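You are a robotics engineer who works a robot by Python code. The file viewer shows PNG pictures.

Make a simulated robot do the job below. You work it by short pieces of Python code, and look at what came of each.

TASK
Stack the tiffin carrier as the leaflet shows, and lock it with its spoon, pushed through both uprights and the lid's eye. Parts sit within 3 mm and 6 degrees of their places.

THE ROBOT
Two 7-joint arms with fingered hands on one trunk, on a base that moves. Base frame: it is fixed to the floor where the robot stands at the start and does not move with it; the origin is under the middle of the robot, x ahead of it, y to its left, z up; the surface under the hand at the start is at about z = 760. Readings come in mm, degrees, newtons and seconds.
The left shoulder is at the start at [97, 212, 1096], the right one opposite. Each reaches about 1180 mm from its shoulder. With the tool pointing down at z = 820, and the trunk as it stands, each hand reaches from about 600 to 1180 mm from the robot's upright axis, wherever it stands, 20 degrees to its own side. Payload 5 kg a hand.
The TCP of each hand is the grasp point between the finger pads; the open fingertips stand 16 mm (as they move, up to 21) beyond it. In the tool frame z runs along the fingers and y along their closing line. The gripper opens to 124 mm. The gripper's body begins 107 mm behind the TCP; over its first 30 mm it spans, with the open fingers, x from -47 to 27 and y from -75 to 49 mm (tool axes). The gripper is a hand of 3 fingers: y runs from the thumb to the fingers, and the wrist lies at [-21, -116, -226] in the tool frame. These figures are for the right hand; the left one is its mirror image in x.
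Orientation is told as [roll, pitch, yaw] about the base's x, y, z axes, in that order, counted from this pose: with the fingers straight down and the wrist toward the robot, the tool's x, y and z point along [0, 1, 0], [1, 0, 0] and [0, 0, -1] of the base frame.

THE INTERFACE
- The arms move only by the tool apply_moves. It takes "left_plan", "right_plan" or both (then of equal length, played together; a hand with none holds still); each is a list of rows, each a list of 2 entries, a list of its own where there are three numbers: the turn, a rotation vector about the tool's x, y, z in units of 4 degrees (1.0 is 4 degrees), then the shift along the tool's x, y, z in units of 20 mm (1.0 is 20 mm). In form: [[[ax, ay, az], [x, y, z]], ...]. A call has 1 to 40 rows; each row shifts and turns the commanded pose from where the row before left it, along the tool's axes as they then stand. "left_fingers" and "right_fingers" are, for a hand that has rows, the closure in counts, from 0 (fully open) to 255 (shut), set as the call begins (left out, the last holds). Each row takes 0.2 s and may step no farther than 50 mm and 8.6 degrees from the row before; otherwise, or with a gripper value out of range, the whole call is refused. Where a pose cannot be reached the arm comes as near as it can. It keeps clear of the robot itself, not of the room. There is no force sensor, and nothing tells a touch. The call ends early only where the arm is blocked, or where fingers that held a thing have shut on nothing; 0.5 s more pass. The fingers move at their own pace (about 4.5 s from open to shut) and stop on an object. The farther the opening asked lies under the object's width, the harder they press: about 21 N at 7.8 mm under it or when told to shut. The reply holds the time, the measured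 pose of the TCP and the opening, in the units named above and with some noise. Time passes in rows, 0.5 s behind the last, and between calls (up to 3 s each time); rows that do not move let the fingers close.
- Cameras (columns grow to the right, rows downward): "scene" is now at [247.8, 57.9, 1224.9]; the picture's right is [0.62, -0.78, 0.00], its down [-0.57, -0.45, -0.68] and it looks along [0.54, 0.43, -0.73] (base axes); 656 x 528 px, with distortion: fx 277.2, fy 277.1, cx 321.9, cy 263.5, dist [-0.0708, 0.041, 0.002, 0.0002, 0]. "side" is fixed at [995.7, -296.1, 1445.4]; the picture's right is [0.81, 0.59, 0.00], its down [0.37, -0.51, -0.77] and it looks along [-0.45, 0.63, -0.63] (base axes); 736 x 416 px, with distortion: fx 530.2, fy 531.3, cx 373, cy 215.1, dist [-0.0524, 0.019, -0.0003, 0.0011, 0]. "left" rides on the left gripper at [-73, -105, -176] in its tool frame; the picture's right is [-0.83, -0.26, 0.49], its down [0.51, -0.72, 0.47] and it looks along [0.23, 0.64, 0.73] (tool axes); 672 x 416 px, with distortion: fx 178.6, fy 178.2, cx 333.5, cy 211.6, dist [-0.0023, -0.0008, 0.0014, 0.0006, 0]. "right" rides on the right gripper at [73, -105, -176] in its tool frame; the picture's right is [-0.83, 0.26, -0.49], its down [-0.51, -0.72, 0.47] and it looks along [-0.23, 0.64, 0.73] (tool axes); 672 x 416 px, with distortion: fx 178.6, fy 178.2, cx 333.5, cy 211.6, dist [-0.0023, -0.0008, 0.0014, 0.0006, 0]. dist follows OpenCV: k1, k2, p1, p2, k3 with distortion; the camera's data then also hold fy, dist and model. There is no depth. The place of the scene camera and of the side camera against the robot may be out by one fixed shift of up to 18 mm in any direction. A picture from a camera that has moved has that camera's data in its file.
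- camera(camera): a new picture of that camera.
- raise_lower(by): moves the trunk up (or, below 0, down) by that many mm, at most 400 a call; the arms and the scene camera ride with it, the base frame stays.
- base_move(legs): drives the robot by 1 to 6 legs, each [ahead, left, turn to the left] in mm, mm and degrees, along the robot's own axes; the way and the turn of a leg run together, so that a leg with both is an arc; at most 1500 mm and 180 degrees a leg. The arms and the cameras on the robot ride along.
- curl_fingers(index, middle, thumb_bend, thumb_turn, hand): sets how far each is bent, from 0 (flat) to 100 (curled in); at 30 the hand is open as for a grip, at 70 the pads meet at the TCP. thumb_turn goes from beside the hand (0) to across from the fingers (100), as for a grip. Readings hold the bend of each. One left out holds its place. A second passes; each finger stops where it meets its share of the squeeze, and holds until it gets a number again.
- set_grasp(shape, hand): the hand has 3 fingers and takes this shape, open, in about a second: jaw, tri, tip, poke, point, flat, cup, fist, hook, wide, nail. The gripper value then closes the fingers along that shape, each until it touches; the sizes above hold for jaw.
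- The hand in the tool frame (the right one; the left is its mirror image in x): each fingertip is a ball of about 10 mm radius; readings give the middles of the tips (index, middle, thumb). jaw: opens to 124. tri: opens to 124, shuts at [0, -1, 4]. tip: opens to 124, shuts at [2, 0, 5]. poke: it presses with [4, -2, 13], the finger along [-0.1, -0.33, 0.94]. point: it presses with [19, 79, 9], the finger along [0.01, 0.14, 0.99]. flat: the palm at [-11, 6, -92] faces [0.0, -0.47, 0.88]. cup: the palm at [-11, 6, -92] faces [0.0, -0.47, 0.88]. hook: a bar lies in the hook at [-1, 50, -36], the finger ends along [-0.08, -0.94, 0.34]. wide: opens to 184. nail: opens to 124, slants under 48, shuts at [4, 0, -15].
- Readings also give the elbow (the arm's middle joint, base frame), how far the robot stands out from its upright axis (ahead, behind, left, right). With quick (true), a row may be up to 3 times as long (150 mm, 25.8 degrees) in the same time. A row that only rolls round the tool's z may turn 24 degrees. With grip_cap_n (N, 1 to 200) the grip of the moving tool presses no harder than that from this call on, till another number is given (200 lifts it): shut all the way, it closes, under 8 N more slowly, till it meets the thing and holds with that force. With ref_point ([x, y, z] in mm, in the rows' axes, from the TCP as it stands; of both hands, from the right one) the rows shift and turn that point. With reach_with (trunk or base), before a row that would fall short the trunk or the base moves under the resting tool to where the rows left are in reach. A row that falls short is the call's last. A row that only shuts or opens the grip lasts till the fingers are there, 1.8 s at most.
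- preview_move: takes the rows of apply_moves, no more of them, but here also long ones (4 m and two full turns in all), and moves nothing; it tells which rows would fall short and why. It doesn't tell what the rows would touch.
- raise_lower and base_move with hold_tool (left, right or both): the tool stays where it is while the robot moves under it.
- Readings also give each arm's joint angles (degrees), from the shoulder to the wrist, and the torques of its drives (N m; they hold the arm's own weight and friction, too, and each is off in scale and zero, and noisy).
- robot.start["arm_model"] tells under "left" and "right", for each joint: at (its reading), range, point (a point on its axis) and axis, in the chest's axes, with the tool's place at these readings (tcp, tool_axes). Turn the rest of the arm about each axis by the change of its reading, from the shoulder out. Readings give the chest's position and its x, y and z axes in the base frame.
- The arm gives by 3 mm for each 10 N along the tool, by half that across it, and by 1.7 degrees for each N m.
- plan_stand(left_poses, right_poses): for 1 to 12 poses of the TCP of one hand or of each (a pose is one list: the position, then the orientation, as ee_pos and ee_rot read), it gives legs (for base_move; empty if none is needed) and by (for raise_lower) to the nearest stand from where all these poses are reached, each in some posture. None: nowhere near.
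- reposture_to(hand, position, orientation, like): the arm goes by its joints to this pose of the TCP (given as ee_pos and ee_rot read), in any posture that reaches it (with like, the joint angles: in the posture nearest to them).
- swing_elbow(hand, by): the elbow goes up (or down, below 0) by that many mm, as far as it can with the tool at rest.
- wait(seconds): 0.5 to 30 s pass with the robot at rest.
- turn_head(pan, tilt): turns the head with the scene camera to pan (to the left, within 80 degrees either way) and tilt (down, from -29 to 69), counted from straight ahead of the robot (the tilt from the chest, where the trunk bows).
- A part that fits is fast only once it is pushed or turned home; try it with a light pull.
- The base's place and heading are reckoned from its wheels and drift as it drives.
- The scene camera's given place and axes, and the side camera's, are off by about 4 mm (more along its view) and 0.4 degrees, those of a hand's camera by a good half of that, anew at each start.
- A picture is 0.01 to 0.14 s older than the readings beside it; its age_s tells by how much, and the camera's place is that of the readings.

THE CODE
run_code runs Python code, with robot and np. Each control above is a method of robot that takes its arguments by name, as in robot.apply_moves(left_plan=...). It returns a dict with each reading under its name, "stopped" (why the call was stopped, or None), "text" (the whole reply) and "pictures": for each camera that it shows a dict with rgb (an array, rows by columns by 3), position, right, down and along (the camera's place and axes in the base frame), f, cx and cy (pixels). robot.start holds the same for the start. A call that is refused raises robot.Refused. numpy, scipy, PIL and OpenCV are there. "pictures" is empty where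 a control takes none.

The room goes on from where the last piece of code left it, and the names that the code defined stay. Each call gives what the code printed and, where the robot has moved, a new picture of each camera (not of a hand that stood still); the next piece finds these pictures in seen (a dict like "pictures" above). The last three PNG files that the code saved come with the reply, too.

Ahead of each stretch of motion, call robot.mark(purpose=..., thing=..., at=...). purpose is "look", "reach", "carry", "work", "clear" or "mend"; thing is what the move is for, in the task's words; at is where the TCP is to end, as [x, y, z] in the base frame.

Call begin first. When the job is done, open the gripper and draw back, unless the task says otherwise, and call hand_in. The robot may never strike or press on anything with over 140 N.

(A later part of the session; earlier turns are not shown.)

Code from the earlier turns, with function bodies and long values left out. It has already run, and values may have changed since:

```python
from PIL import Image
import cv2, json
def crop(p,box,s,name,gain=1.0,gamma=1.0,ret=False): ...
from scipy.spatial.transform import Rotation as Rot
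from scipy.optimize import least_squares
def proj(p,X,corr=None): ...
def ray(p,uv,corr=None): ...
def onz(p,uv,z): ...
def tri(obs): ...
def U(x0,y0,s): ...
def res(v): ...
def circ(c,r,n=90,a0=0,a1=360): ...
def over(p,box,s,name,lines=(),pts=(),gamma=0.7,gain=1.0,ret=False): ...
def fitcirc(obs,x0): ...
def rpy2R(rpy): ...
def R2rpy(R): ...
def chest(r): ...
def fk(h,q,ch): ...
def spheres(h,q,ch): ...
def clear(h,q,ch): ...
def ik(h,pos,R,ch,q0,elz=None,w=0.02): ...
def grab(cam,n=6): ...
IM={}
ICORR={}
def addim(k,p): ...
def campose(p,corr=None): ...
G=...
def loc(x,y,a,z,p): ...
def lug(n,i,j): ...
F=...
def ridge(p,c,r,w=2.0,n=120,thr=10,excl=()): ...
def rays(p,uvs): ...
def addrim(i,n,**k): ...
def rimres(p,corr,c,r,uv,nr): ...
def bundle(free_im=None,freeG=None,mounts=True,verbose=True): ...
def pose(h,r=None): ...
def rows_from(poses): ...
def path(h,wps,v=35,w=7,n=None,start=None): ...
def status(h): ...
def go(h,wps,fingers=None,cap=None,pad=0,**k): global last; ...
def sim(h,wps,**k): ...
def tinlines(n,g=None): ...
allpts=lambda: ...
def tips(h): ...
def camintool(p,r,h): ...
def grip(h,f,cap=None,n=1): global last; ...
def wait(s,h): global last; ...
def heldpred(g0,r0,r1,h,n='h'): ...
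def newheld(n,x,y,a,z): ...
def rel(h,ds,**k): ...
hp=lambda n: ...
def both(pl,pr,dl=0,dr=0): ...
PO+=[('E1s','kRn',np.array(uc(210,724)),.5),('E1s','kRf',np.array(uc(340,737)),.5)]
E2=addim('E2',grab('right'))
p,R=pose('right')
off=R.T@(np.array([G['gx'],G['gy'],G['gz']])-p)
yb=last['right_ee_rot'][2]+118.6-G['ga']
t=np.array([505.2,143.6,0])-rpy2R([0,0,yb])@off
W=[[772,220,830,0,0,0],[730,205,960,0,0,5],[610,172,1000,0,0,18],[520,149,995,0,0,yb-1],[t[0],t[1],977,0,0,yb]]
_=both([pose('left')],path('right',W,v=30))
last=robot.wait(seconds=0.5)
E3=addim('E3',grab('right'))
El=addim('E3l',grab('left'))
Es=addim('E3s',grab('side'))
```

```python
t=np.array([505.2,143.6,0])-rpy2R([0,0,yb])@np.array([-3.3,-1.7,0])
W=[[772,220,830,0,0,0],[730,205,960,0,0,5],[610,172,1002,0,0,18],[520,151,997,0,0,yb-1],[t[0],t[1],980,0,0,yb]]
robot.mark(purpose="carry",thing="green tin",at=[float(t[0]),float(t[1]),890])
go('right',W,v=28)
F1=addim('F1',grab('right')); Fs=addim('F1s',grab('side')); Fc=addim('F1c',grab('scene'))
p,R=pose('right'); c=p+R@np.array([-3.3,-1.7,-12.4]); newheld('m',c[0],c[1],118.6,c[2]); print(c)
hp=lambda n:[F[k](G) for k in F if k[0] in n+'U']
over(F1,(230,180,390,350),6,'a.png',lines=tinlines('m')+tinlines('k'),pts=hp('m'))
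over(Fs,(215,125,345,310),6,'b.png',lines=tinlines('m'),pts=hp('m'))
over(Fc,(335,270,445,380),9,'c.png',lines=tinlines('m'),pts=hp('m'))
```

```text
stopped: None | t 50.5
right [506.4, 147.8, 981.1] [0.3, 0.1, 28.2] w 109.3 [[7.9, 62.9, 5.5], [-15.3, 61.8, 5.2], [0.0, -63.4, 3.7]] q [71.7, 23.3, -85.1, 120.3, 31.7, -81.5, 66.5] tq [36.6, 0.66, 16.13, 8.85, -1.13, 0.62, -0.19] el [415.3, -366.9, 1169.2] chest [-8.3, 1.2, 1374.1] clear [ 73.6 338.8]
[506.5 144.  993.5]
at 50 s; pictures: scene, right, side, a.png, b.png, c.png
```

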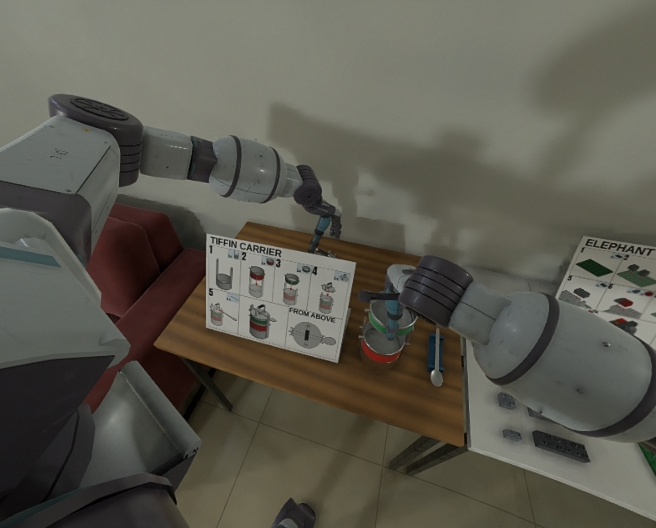

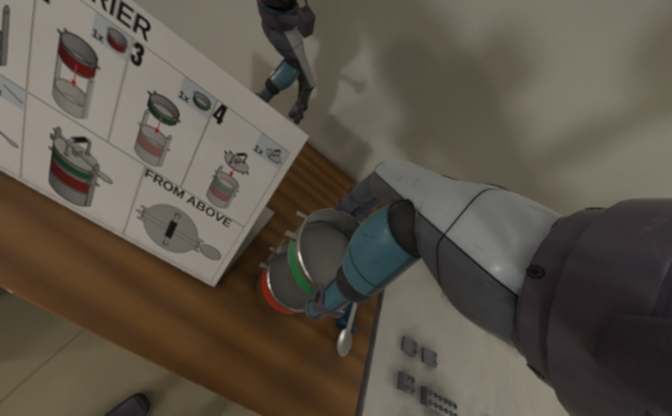

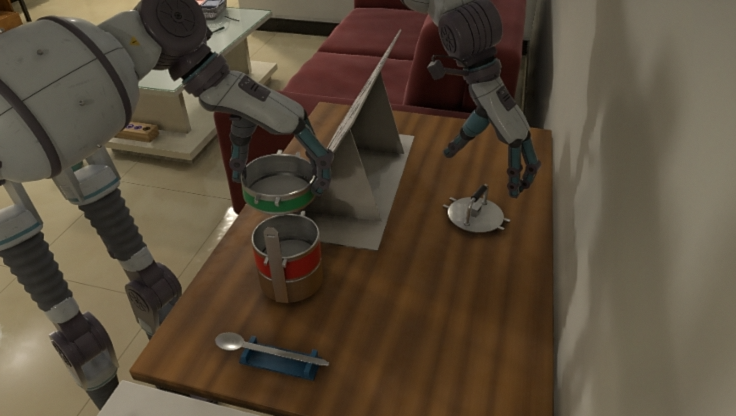

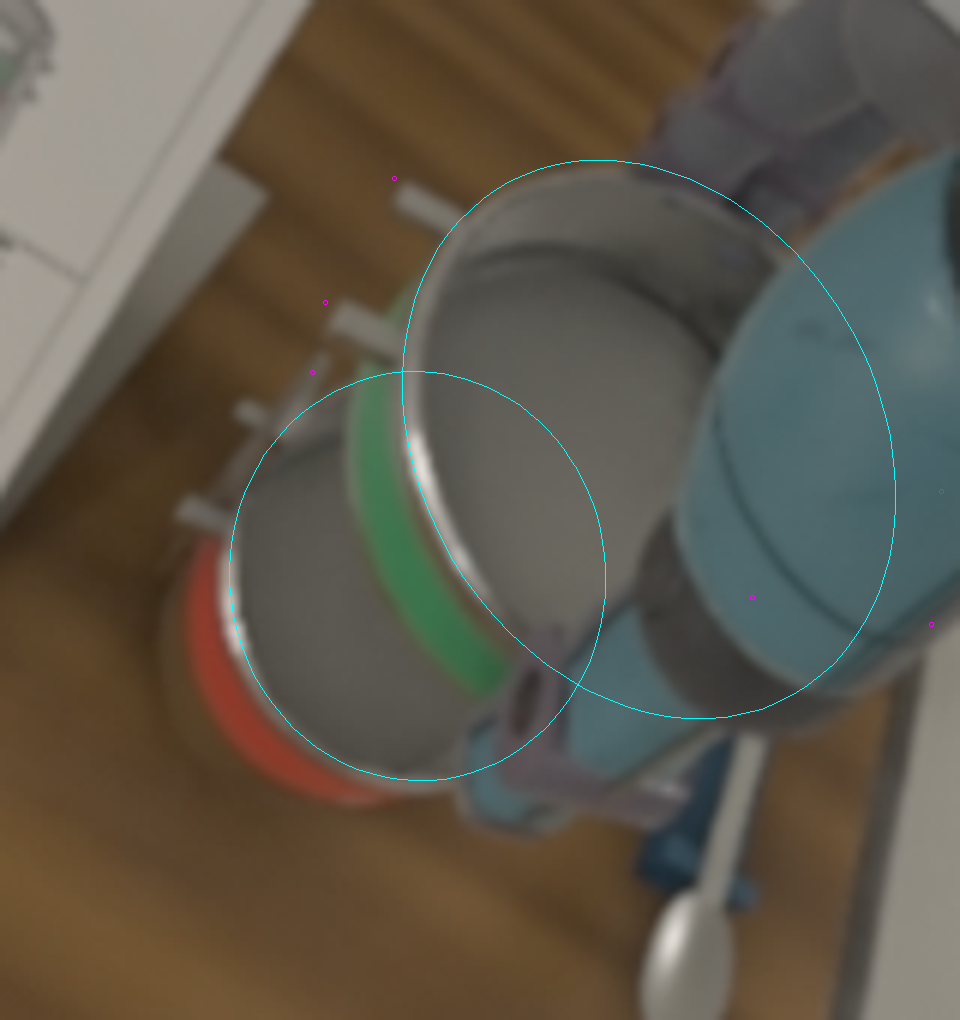

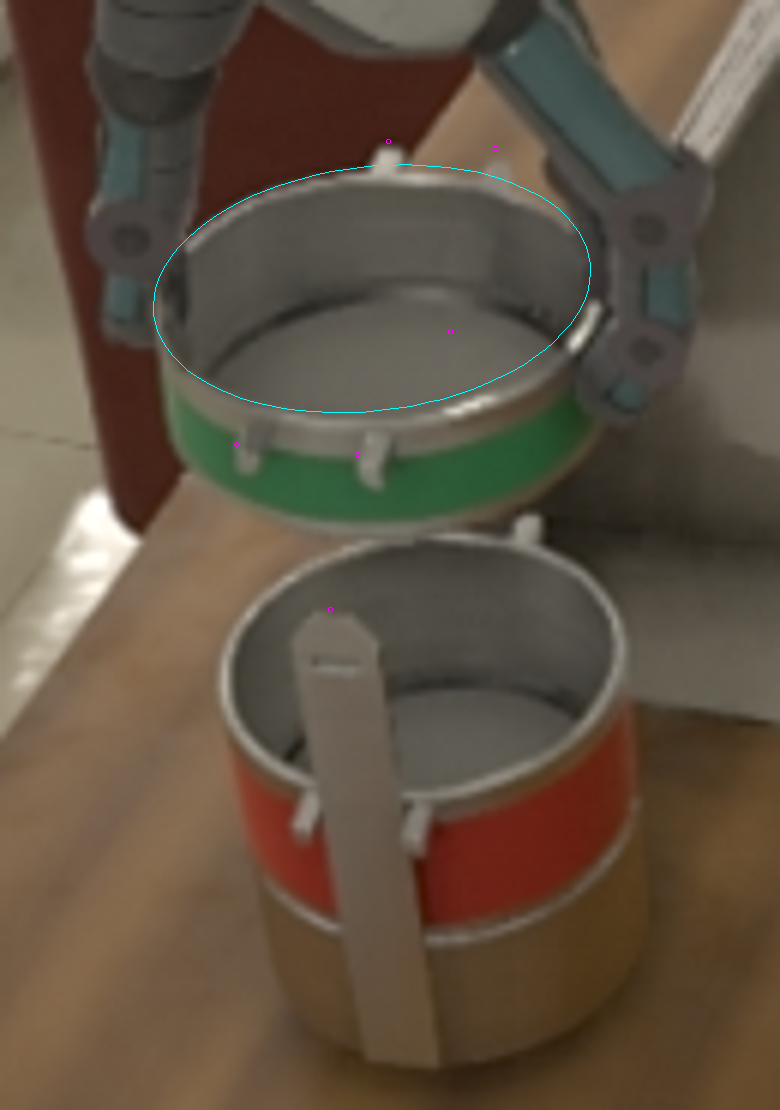

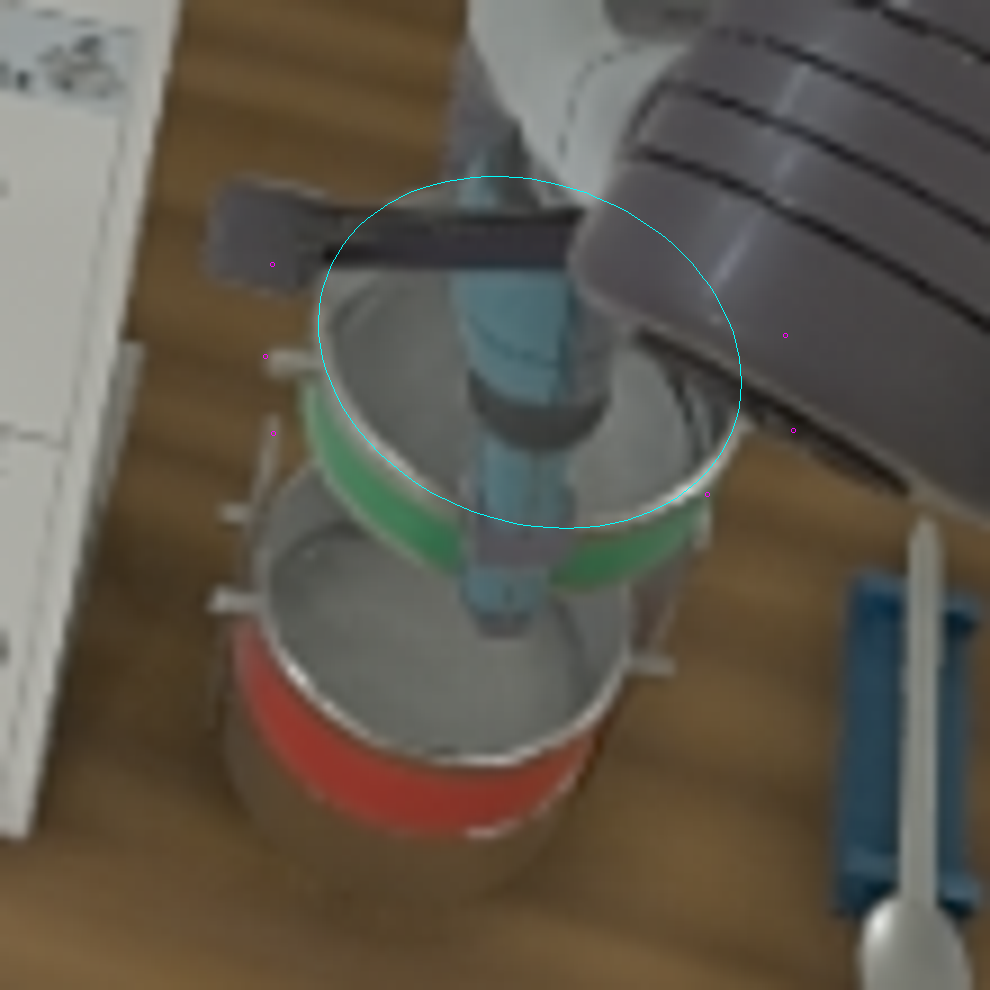

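```python
ua=U(230,180,6); us=U(215,125,6); uc=U(335,270,9)
PO+=[('F1','kLf',np.array(ua(238,408)),.5),('F1','kLn',np.array(ua(179,507)),.5),('F1','leafc',np.array(ua(270,195)),.5),('F1c','kLf',np.array(uc(220,512)),.5),('F1c','kLn',np.array(uc(209,600)),.5),('F1c','kRn',np.array(uc(674,668)),.5),('F1c','stip',np.array(uc(925,518)),.6),
('F1s','kLf',np.array(us(532,518)),.5)]
print(addrim('F1','k',thr=4,excl=[(230,130)]),addrim('F1c','k',thr=4,excl=[(280,130)]),addrim('F1s','k',thr=5,excl=[(100,135),(135,165),(285,315)]))
bundle(free_im=['F1','F1c','E1c'],freeG=['kx','ky','ka','kz'],mounts=False,verbose=False); print([round(G['k'+k],2) for k in 'xyaz'],ICORR['F1'])
def Rof(v): return Rot.from_euler('xyz',v[3:6],degrees=True).as_matrix()
def w6(v,L): return np.asarray(L,float)@Rof(v).T+v[:3]
def polyres(P,uv):
    a=P[:-1]; d=P[1:]-a; t=np.clip(((uv[:,None]-a)*d).sum(2)/(d*d).sum(1),0,1); e=uv[:,None]-a-t[...,None]*d; k=np.linalg.norm(e,axis=2).argmin(1); i=np.arange(len(uv))
    return (e[i,k,0]*d[k,1]-e[i,k,1]*d[k,0])/np.linalg.norm(d[k],axis=1)
def fit6(v0,pts,curves):
    def r(v):
        o=[(proj(p,w6(v,L))-uv)/s for p,L,uv,s in pts]
        o+=[polyres(proj(p,w6(v,L)),uv)/0.6 for p,L,uv in curves if len(uv)]
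        return np.concatenate(o)
    o=least_squares(r,v0,loss='soft_l1'); print('pose',np.round(o.x,2).tolist(),'sd',np.sqrt(np.diag(np.linalg.inv(o.jac.T@o.jac))).round(2).tolist(),'rms',np.sqrt(np.mean(o.fun**2)).round(2),o.fun[:2*len(pts)]); return o.x
LUG={'Rn':(-66.2,14.5,-1.6),'Rf':(-66.2,-14.5,-1.6),'Ln':(66.2,14.5,-1.6),'Lf':(66.2,-14.5,-1.6)}; RIM=circ([0,0,0],53.6,n=181)
c=[508,143.5,991.5]
pts=[(F1,LUG['Lf'],ua(399,194),.5),(F1,LUG['Ln'],ua(334,313),.5),(Fs,LUG['Rn'],us(247,453),.6),(Fs,LUG['Rf'],us(370,466),.6),(Fs,LUG['Ln'],us(391,149),.5),(Fs,LUG['Lf'],us(501,163),.5),(Fc,LUG['Ln'],uc(267,365),.5)]
cur=[(F1,RIM,ridge(F1,c,53.6,w=3,thr=3,excl=[(195,50)])),(Fs,RIM,ridge(Fs,c,53.6,w=2,thr=4,excl=[(20,70),(185,225)])),(Fc,RIM,ridge(Fc,c,53.6,w=2,thr=4,excl=[(280,120),(185,225)]))]
print([len(x[2]) for x in cur]); vm=fit6([*c,0,0,118.6],pts,cur)
print('normal',Rof(vm)[:,2].round(4).tolist())
over(Fs,(230,140,335,225),9,'a.png',lines=[w6(vm,RIM)],pts=[w6(vm,L) for L in LUG.values()])
crop(F1,(20,110,240,290),6,'b.png',gamma=.7)
```

```text
33 44 87
[np.float64(504.83), np.float64(143.92), np.float64(118.54), np.float64(869.0)] [ 0.  -0.5  0.2  0.1  0.   0. ]
[32, 76, 40]
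pose [508.37, 143.24, 991.21, 2.0, 0.29, 119.14] sd [0.15, 0.14, 0.14, 0.29, 0.19, 0.35] rms 0.54 [-0.9 -0.6 -0.5  0.1 -1.1  0.5 -1.4  0.4 -0.5  1.  -1.3 -0.3  0.7 -1.2]
normal [0.0281, 0.0215, 0.9994]
at 50 s; pictures: a.png, b.png
```

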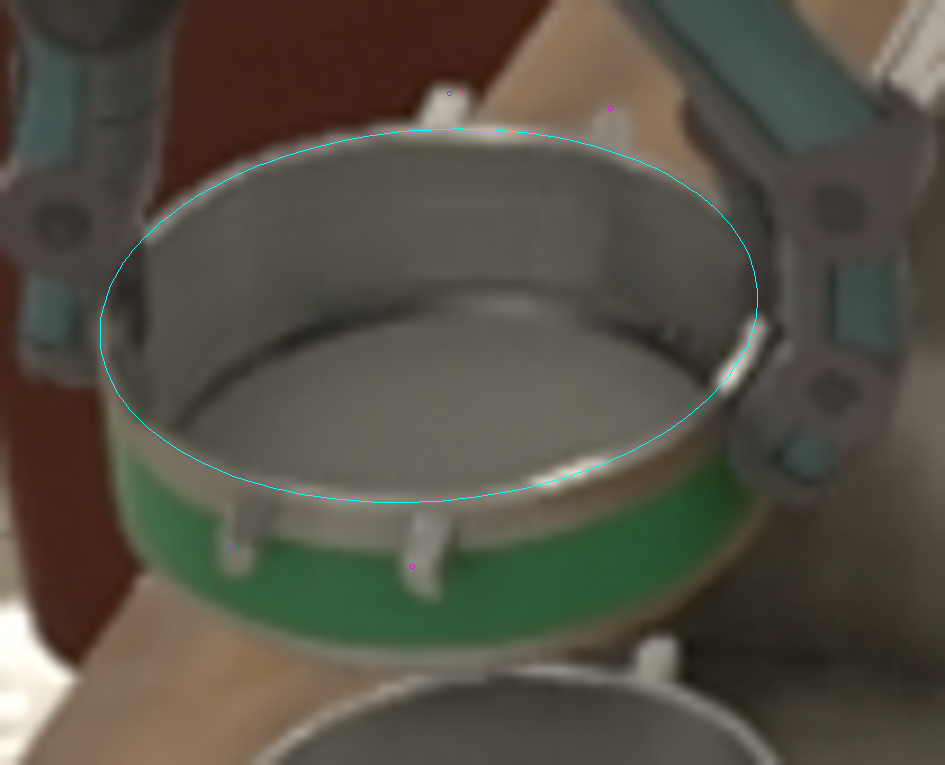

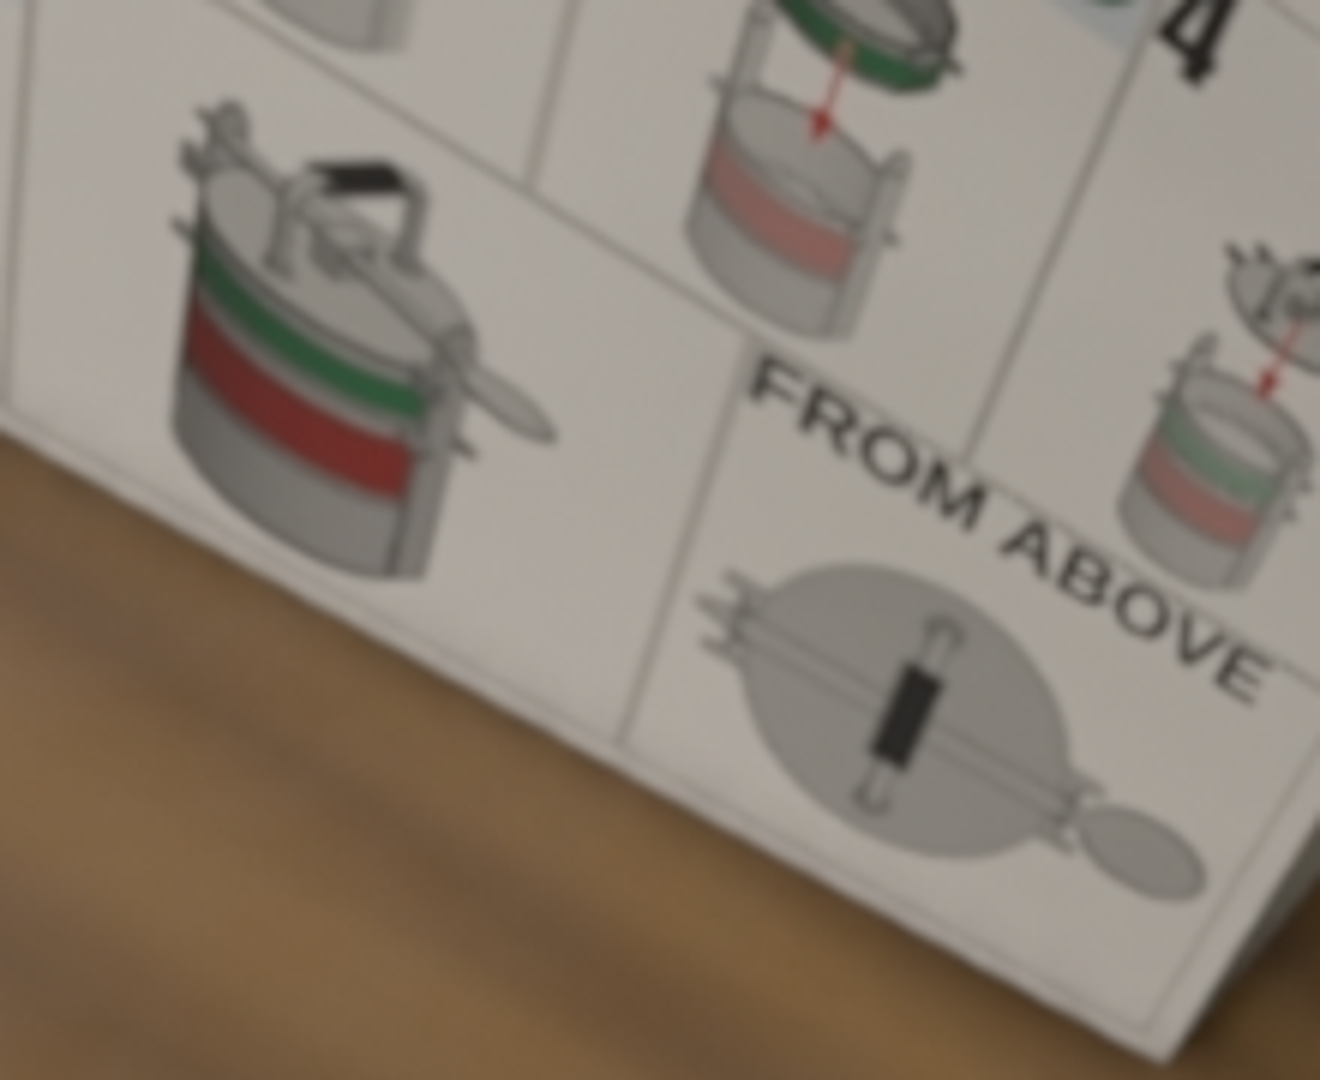

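```python
def handfor(h,vnow,vt):
    p,R=pose(h); D=Rof(vt)@Rof(vnow).T
    return np.r_[np.array(vt[:3])+D@(p-vnow[:3]),R2rpy(D@R)]
go('right',[handfor('right',vm,np.array([505,143.7,z,0,0,118.6])) for z in (982,940)],v=7,w=1.2)
F2=addim('F2',grab('right')); Fs=addim('F2s',grab('side')); Fc=addim('F2c',grab('scene'))
c=[505,143.7,940]; G.update(mx=c[0],my=c[1],mz=c[2])
over(F2,(230,180,390,350),6,'a.png',lines=tinlines('m')+tinlines('k'),pts=hp('m'))
over(Fs,(235,160,345,310),7,'b.png',lines=tinlines('m'),pts=hp('m'))
over(Fc,(335,270,445,380),9,'c.png',lines=tinlines('m'),pts=hp('m'))
```

```text
stopped: None | t 52.8
right [503.1, 147.9, 928.4] [0.4, -1.8, 28.3] w 109.3 [[7.9, 62.9, 5.5], [-15.3, 61.8, 5.2], [0.0, -63.4, 3.7]] q [67.7, 24.1, -88.1, 118.5, 24.4, -77.1, 67.8] tq [34.64, 1.38, 16.63, 10.97, -1.13, 0.77, -0.04] el [399.7, -375.5, 1142.3] chest [-8.1, 1.3, 1373.8] clear [ 74.5 342. ]
at 53 s; pictures: scene, right, side, a.png, b.png, c.png
```

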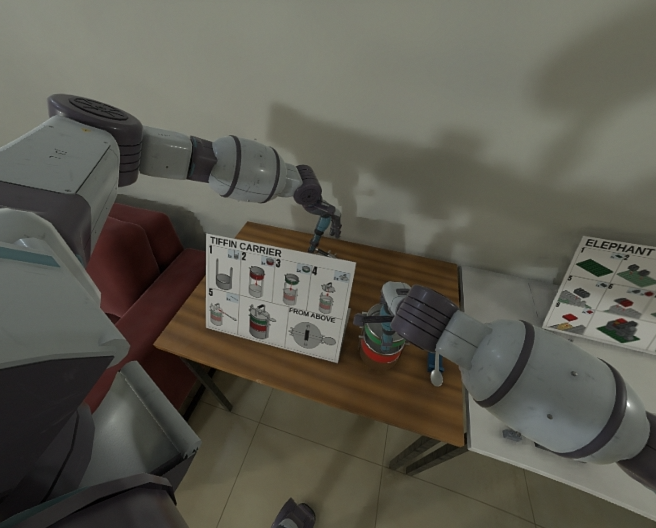

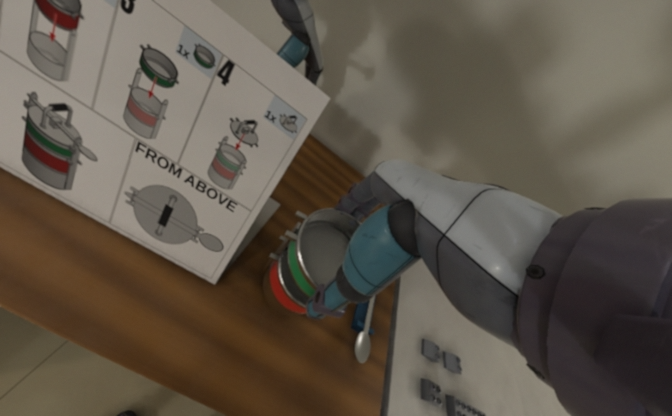

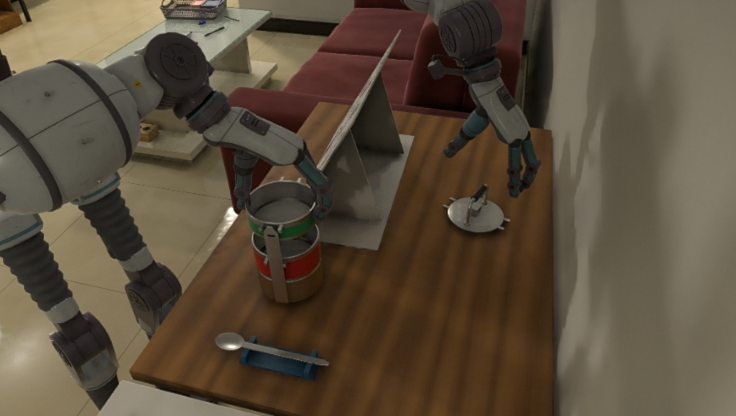

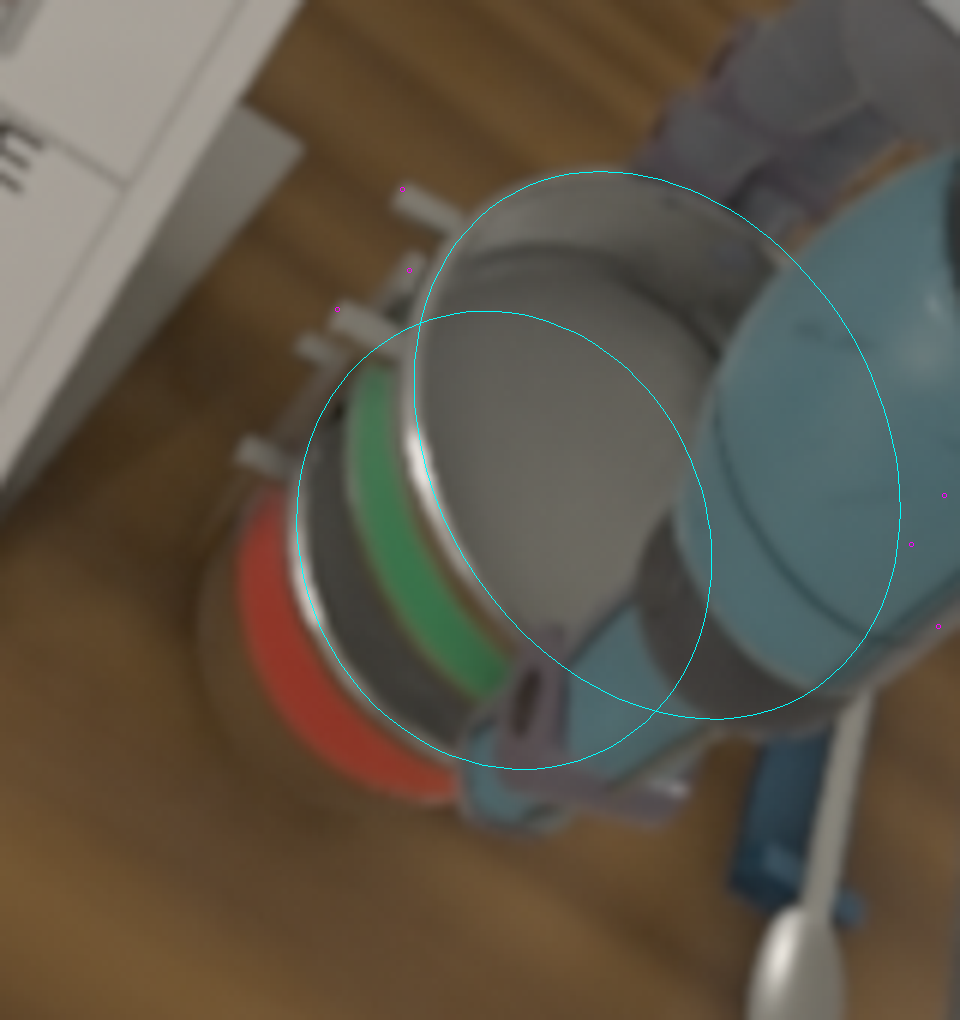

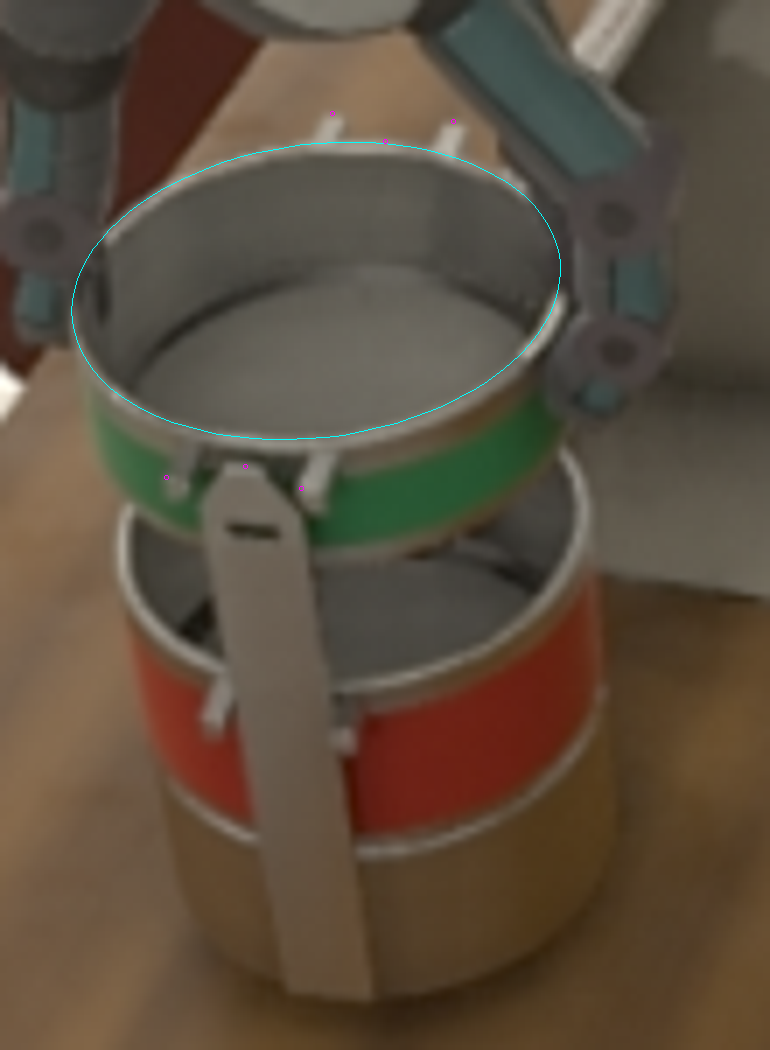

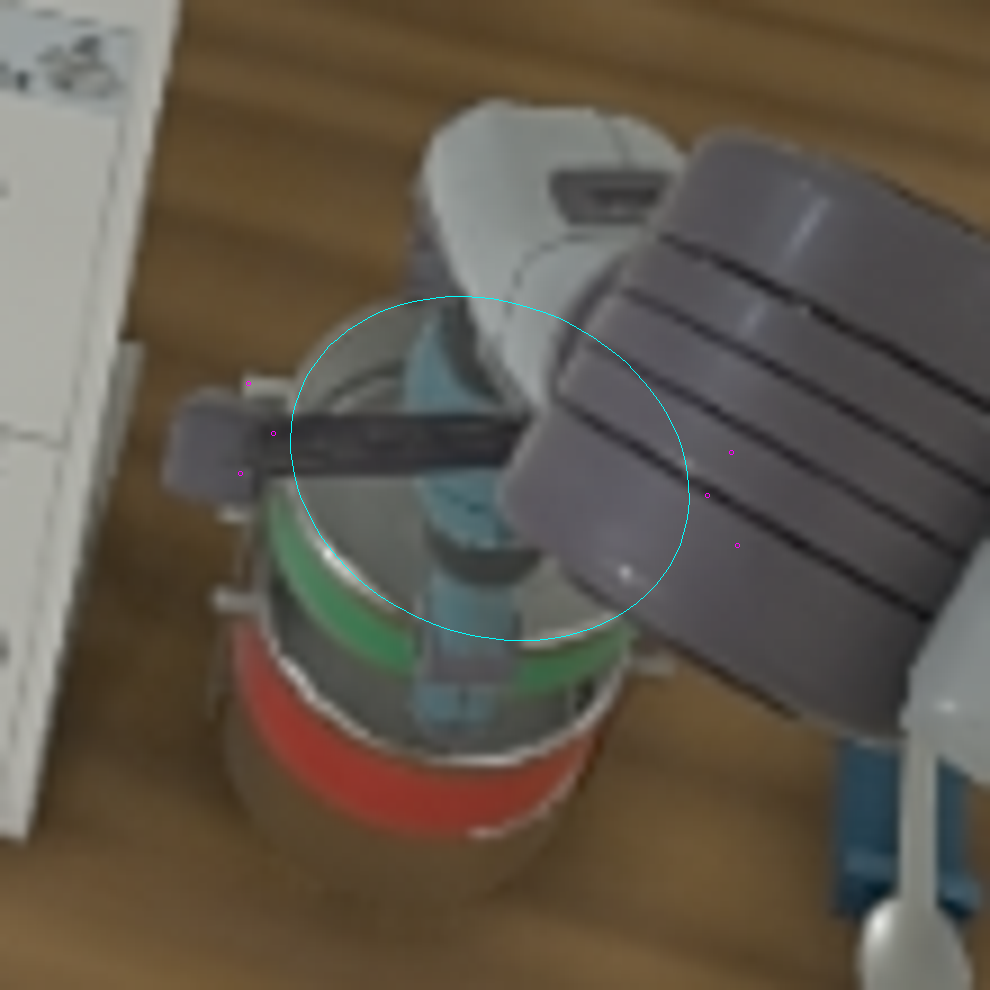

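```python
rel('right',[[-0.5,-0.4,-5,0,0,-0.7],[-0.5,-0.4,-38,0,0,-0.7]],v=6)
def chk(tag,h,n,z,ex_h):
    a=addim(tag,grab(h)); s=addim(tag+'s',grab('side')); c=addim(tag+'c',grab('scene')); cc=[505,143.7,z]
    cur=[(a,RIM,ridge(a,cc,53.6,w=3,thr=3,excl=ex_h)),(s,RIM,ridge(s,cc,53.6,w=2,thr=4,excl=[(20,70),(185,225),(280,320)])),(c,RIM,ridge(c,cc,53.6,w=2,thr=4,excl=[(240,60)]))]
    print([len(x[2]) for x in cur])
    o=least_squares(lambda v:np.concatenate([polyres(proj(p,w6(np.r_[v,118.6],L)),uv)/0.6 for p,L,uv in cur if len(uv)]),[*cc,0,0],loss='soft_l1'); print(o.x.round(2).tolist())
    G.update({n+'x':o.x[0],n+'y':o.x[1],n+'z':o.x[2]}); return a,s,c
a,s,c=chk('F3','right','m',902,[(195,50),(100,140)])
over(a,(230,180,390,350),6,'a.png',lines=tinlines('m'),pts=hp('m'))
over(s,(235,160,345,310),7,'b.png',pts=hp('m'))
```

```text
stopped: None | t 54.9
right [503.0, 149.2, 893.1] [0.6, -2.0, 27.5] w 109.3 [[8.6, 62.8, 6.6], [-15.3, 61.8, 5.2], [0.0, -63.4, 3.7]] q [65.4, 23.9, -89.7, 116.2, 20.9, -75.0, 68.9] tq [31.17, 0.89, 14.37, 8.97, -0.67, 0.53, -0.23] el [386.8, -372.3, 1123.2] chest [-9.2, -0.3, 1373.8] clear [ 77.5 344.1]
[21, 71, 31]
[504.54, 143.97, 902.82, -0.12, -0.26]
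at 55 s; pictures: scene, right, side, a.png, b.png
```

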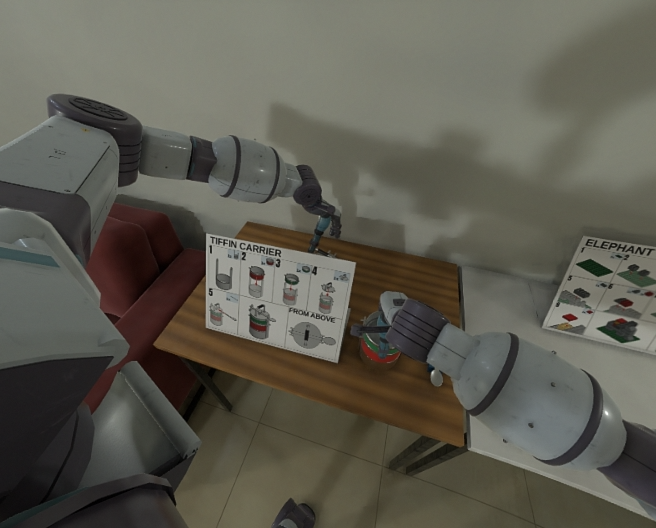

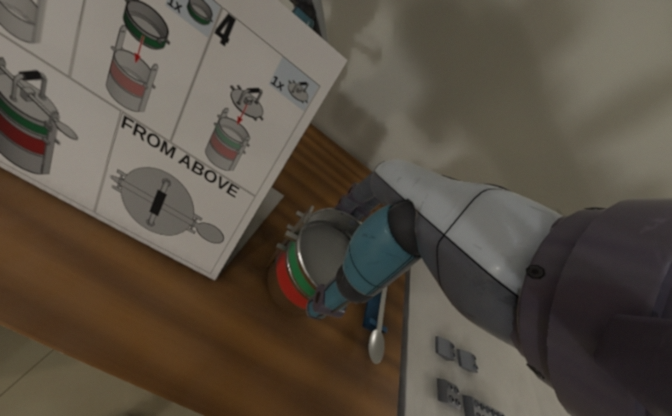

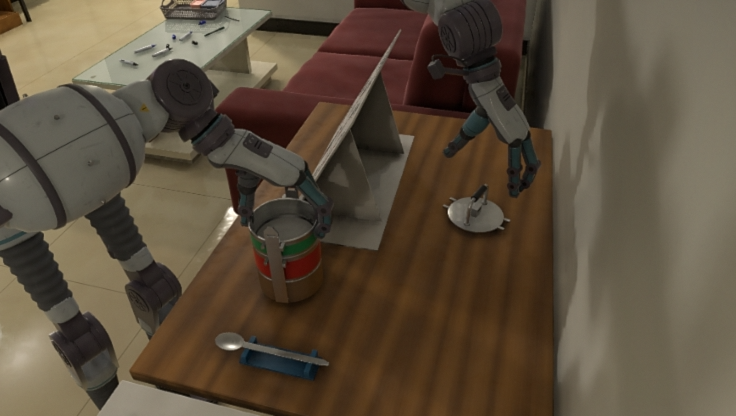

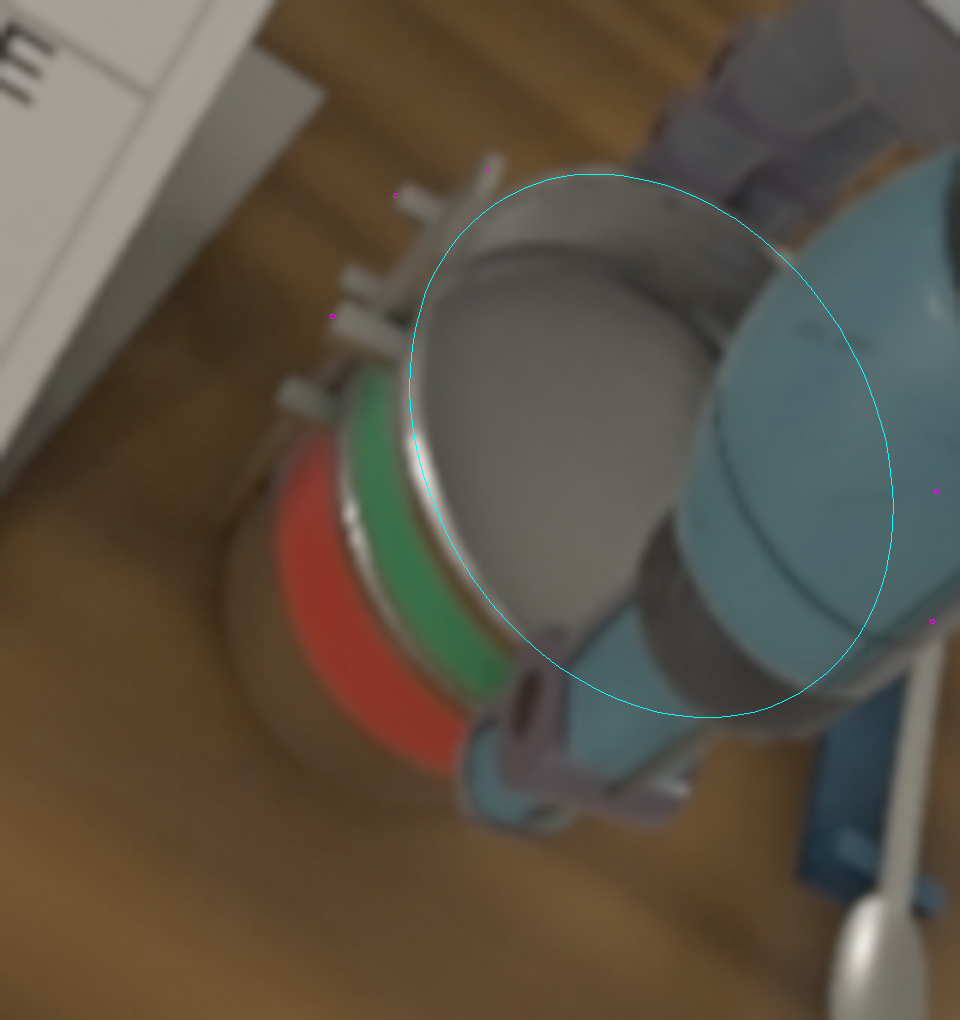

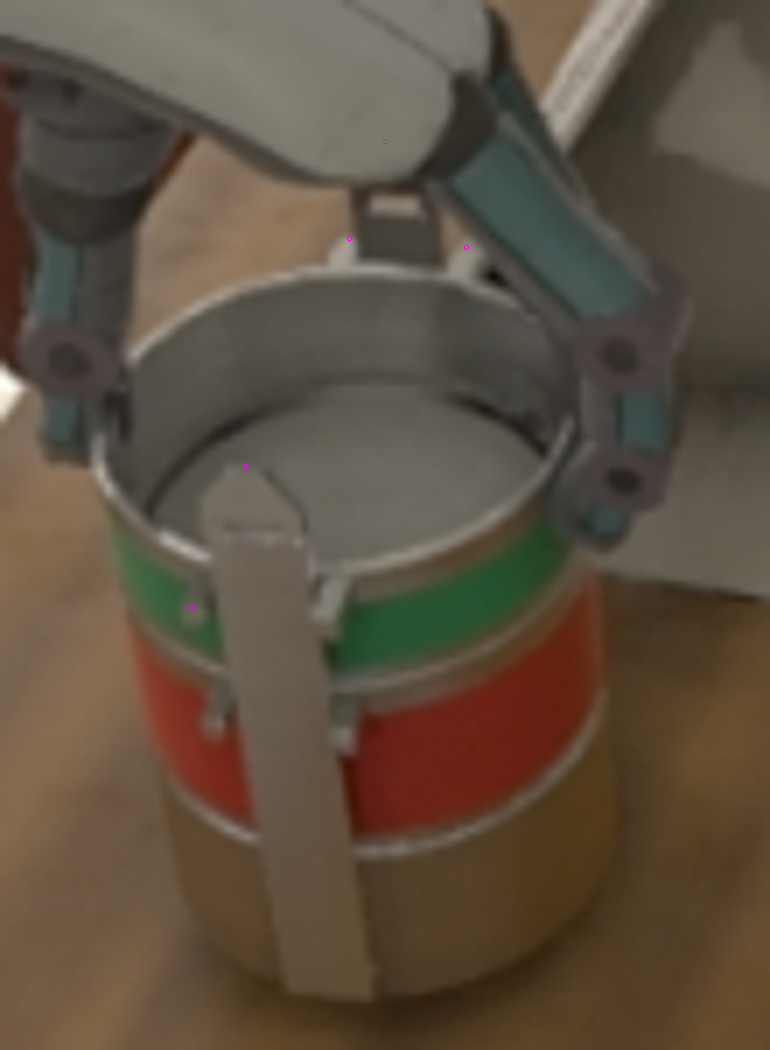

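```python
robot.mark(purpose="clear",thing="green tin",at=[503,149,975])
grip('right',0)
def rect(p,o,ex,ey,xr,yr,s=6,gamma=.7,grid=10):
    xs=np.arange(xr[0],xr[1],1/s); ys=np.arange(yr[1],yr[0],-1/s)
    X=np.array(o)+xs[None,:,None]*np.array(ex)+ys[:,None,None]*np.array(ey); uv=proj(p,X).astype(np.float32)
    a=cv2.remap(np.asarray(p['rgb'],np.float32),uv[...,0],uv[...,1],cv2.INTER_CUBIC); a=(np.clip(a/255,0,1)**gamma*255).astype(np.uint8)
    if grid:
        for x in np.arange(np.ceil(xr[0]/grid)*grid,xr[1],grid):
            for y in np.arange(np.ceil(yr[0]/grid)*grid,yr[1],grid):
                cv2.circle(a,(int(round((x-xr[0])*s)),int(round((yr[1]-y)*s))),2 if x%50==0 and y==0 else 1,(255,0,255) if x==0 or y==0 else (0,255,255),-1)
    return a
sb=F['sbowl'](G); st=F['stip'](G); ex=(st-sb)/np.linalg.norm(st-sb); ey=np.cross([0,0,1],ex); print(np.degrees(np.arctan2(ex[1],ex[0])),np.linalg.norm(st-sb))
Image.fromarray(np.vstack([rect(IM[i],sb,ex,ey,(-10,195),(-24,24)) for i in ['D1','C9','F3s','Ascene','Aright']])).save('a.png')
```

```text
stopped: None | t 56.7
right [502.5, 146.9, 891.7] [0.5, -1.8, 27.5] w 117.2 [[8.6, 71.0, 4.0], [-15.6, 73.2, 5.7], [-0.5, -71.8, 1.8]] q [65.4, 23.9, -89.7, 116.1, 21.0, -74.9, 68.8] tq [34.05, 0.21, 15.46, 10.58, -1.03, 0.67, -0.04] el [391.5, -374.1, 1121.3] chest [-8.1, 0.3, 1374.4] clear [ 77.1 343. ]
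22.272167618076494 182.89803750570712
at 57 s; pictures: scene, right, side, a.png
```

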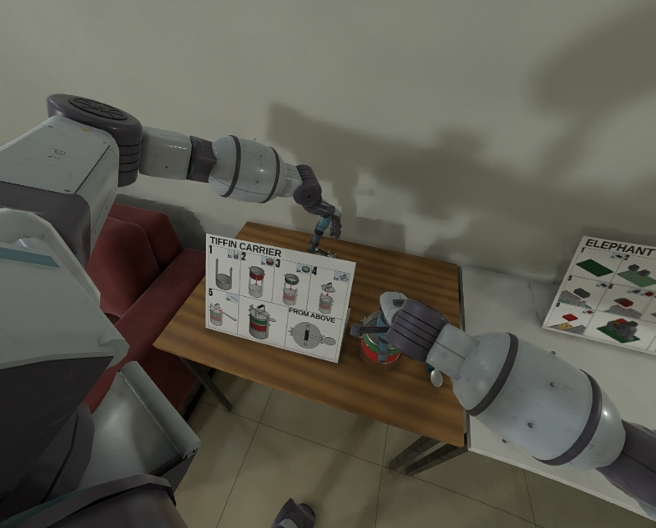

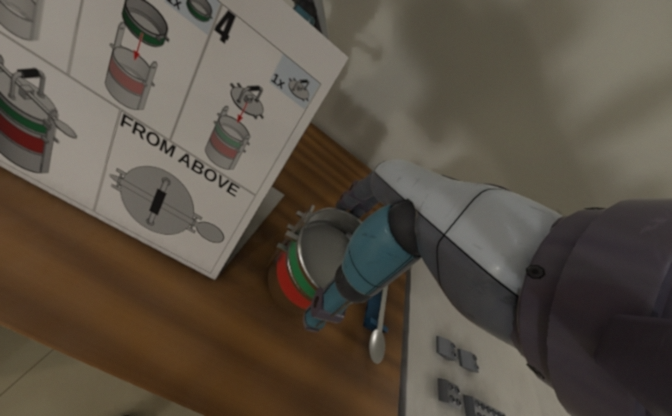

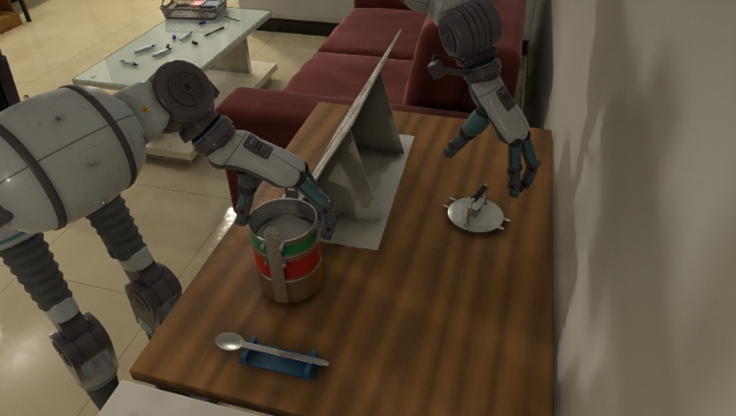

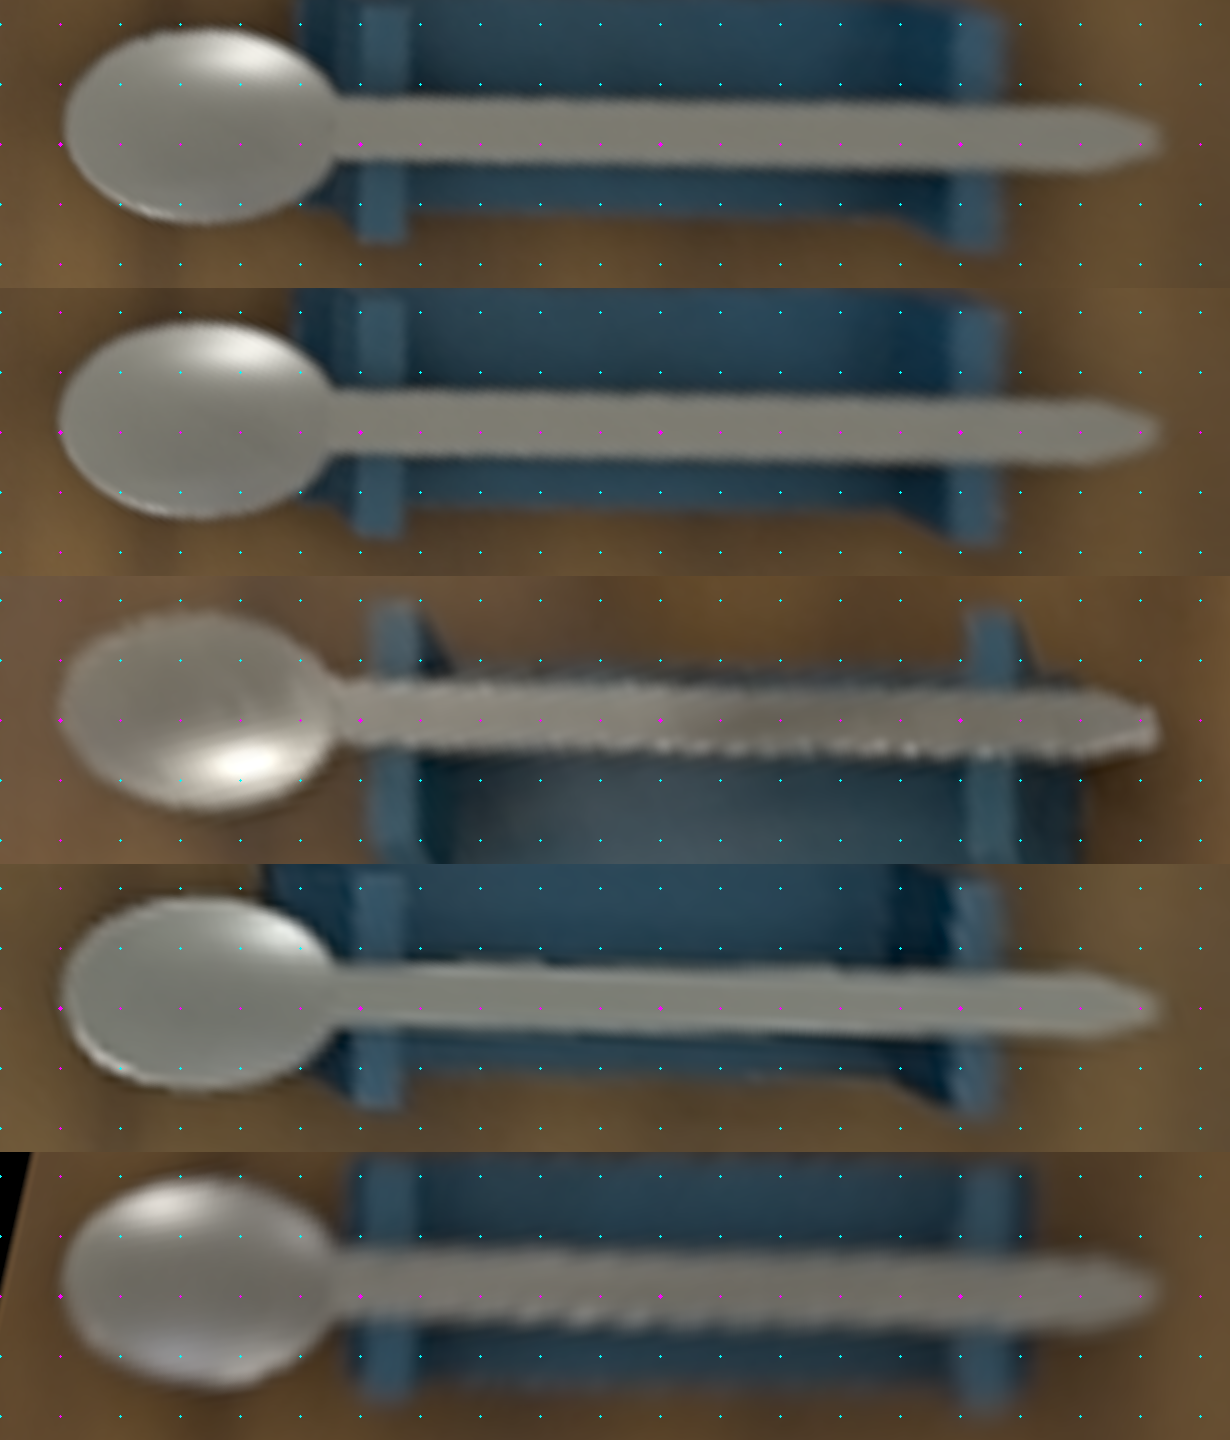

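```python
BC=np.array([531.0,-19.6,783.3]); SA=21.45
Rg=rpy2R([0,0,SA-90]); tg=BC-Rg@np.array([-3,0,5]); print(tg)
ch=chest(last)
CAR=np.vstack([np.array([loc(505,143.7,118.6,z,(s*58.7,w,0)) for s in(-1,1) for z in range(820,940,13) for w in (-8,0,8)])]+[circ([505,143.7,z],55,n=36) for z in (780,820,860,903)])
for elz in (950,1000,1050,1100,1150,1200):
    q,e=ik('right',tg,Rg,ch,np.array([65,20,-90,105,50,-105,150.]),elz=elz,w=0.005); s=spheres('right',q,ch)
    print(elz,'err %.1f'%e,q,fk('right',q,ch)[2][3],(np.linalg.norm(s[:,None,:3]-CAR[None],axis=2)-s[:,None,3]).min(1).round(0))
W=[[502.5,147,965,0.3,-1,27.5],[540,60,985,0,0,-5],[545,-35,930,0,0,-50],[*(tg+[2,-6,70]),0,0,SA-90],[*tg,0,0,SA-90]]
sim('right',W)
```

```text
[533.8 -18.5 788.3]
950 err 0.3 [  60.7   20.4  -89.4   99.1   32.5 -115.   146. ] [ 373.4 -344.7 1085.8] [ 36.  80. 115. 155. 215. 302. 366. 408. 572. 517. 472. 445.   7.  18.  30.  67. 110. 146.  25.  35.]
1000 err 0.2 [  60.7   20.4  -89.5   99.1   32.6 -115.   146. ] [ 373.6 -344.7 1086. ] [ 36.  80. 115. 155. 215. 302. 366. 408. 572. 517. 472. 445.   7.  18.  30.  67. 110. 146.  25.  35.]
1050 err 0.1 [  60.7   20.4  -89.5   99.1   32.6 -115.   146. ] [ 373.8 -344.6 1086.2] [ 36.  80. 115. 155. 215. 302. 366. 408. 572. 517. 472. 445.   7.  18.  30.  67. 110. 146.  25.  35.]
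1100 err 0.0 [  63.1   20.4  -92.4   99.1   35.4 -113.7  148.2] [ 384.4 -344.3 1100.1] [ 36.  80. 116. 155. 216. 303. 367. 409. 573. 518. 473. 446.   7.  18.  30.  67. 110. 146.  25.  35.]
1150 err 0.0 [  71.4   19.3 -102.5   99.1   44.5 -108.2  155.2] [ 418.4 -336.8 1149.9] [ 36.  83. 119. 159. 220. 307. 371. 413. 575. 522. 475. 449.   7.  18.  30.  67. 110. 146.  25.  35.]
1200 err 0.0 [  79.1   17.  -112.1   99.1   52.4 -102.1  160.8] [ 446.4 -319.9 1199.8] [ 36.  85. 122. 163. 224. 311. 375. 417. 578. 524. 478. 453.   7.  18.  30.  67. 110. 146.  25.  35.]
n 21 maxerr 0.0 min clear [ 74.5 340. ] q [  69.7   19.7 -100.5   99.1   42.7 -109.4  153.8] el [ 411.8 -339.2 1139.5]
every row is in reach
right fingertips at the last pose, as now bent (base frame): [[569.0, -81.0, 784.0], [546.0, -91.0, 783.0], [508.0, 49.0, 786.0]]
at 59 s; pictures: scene, side
```

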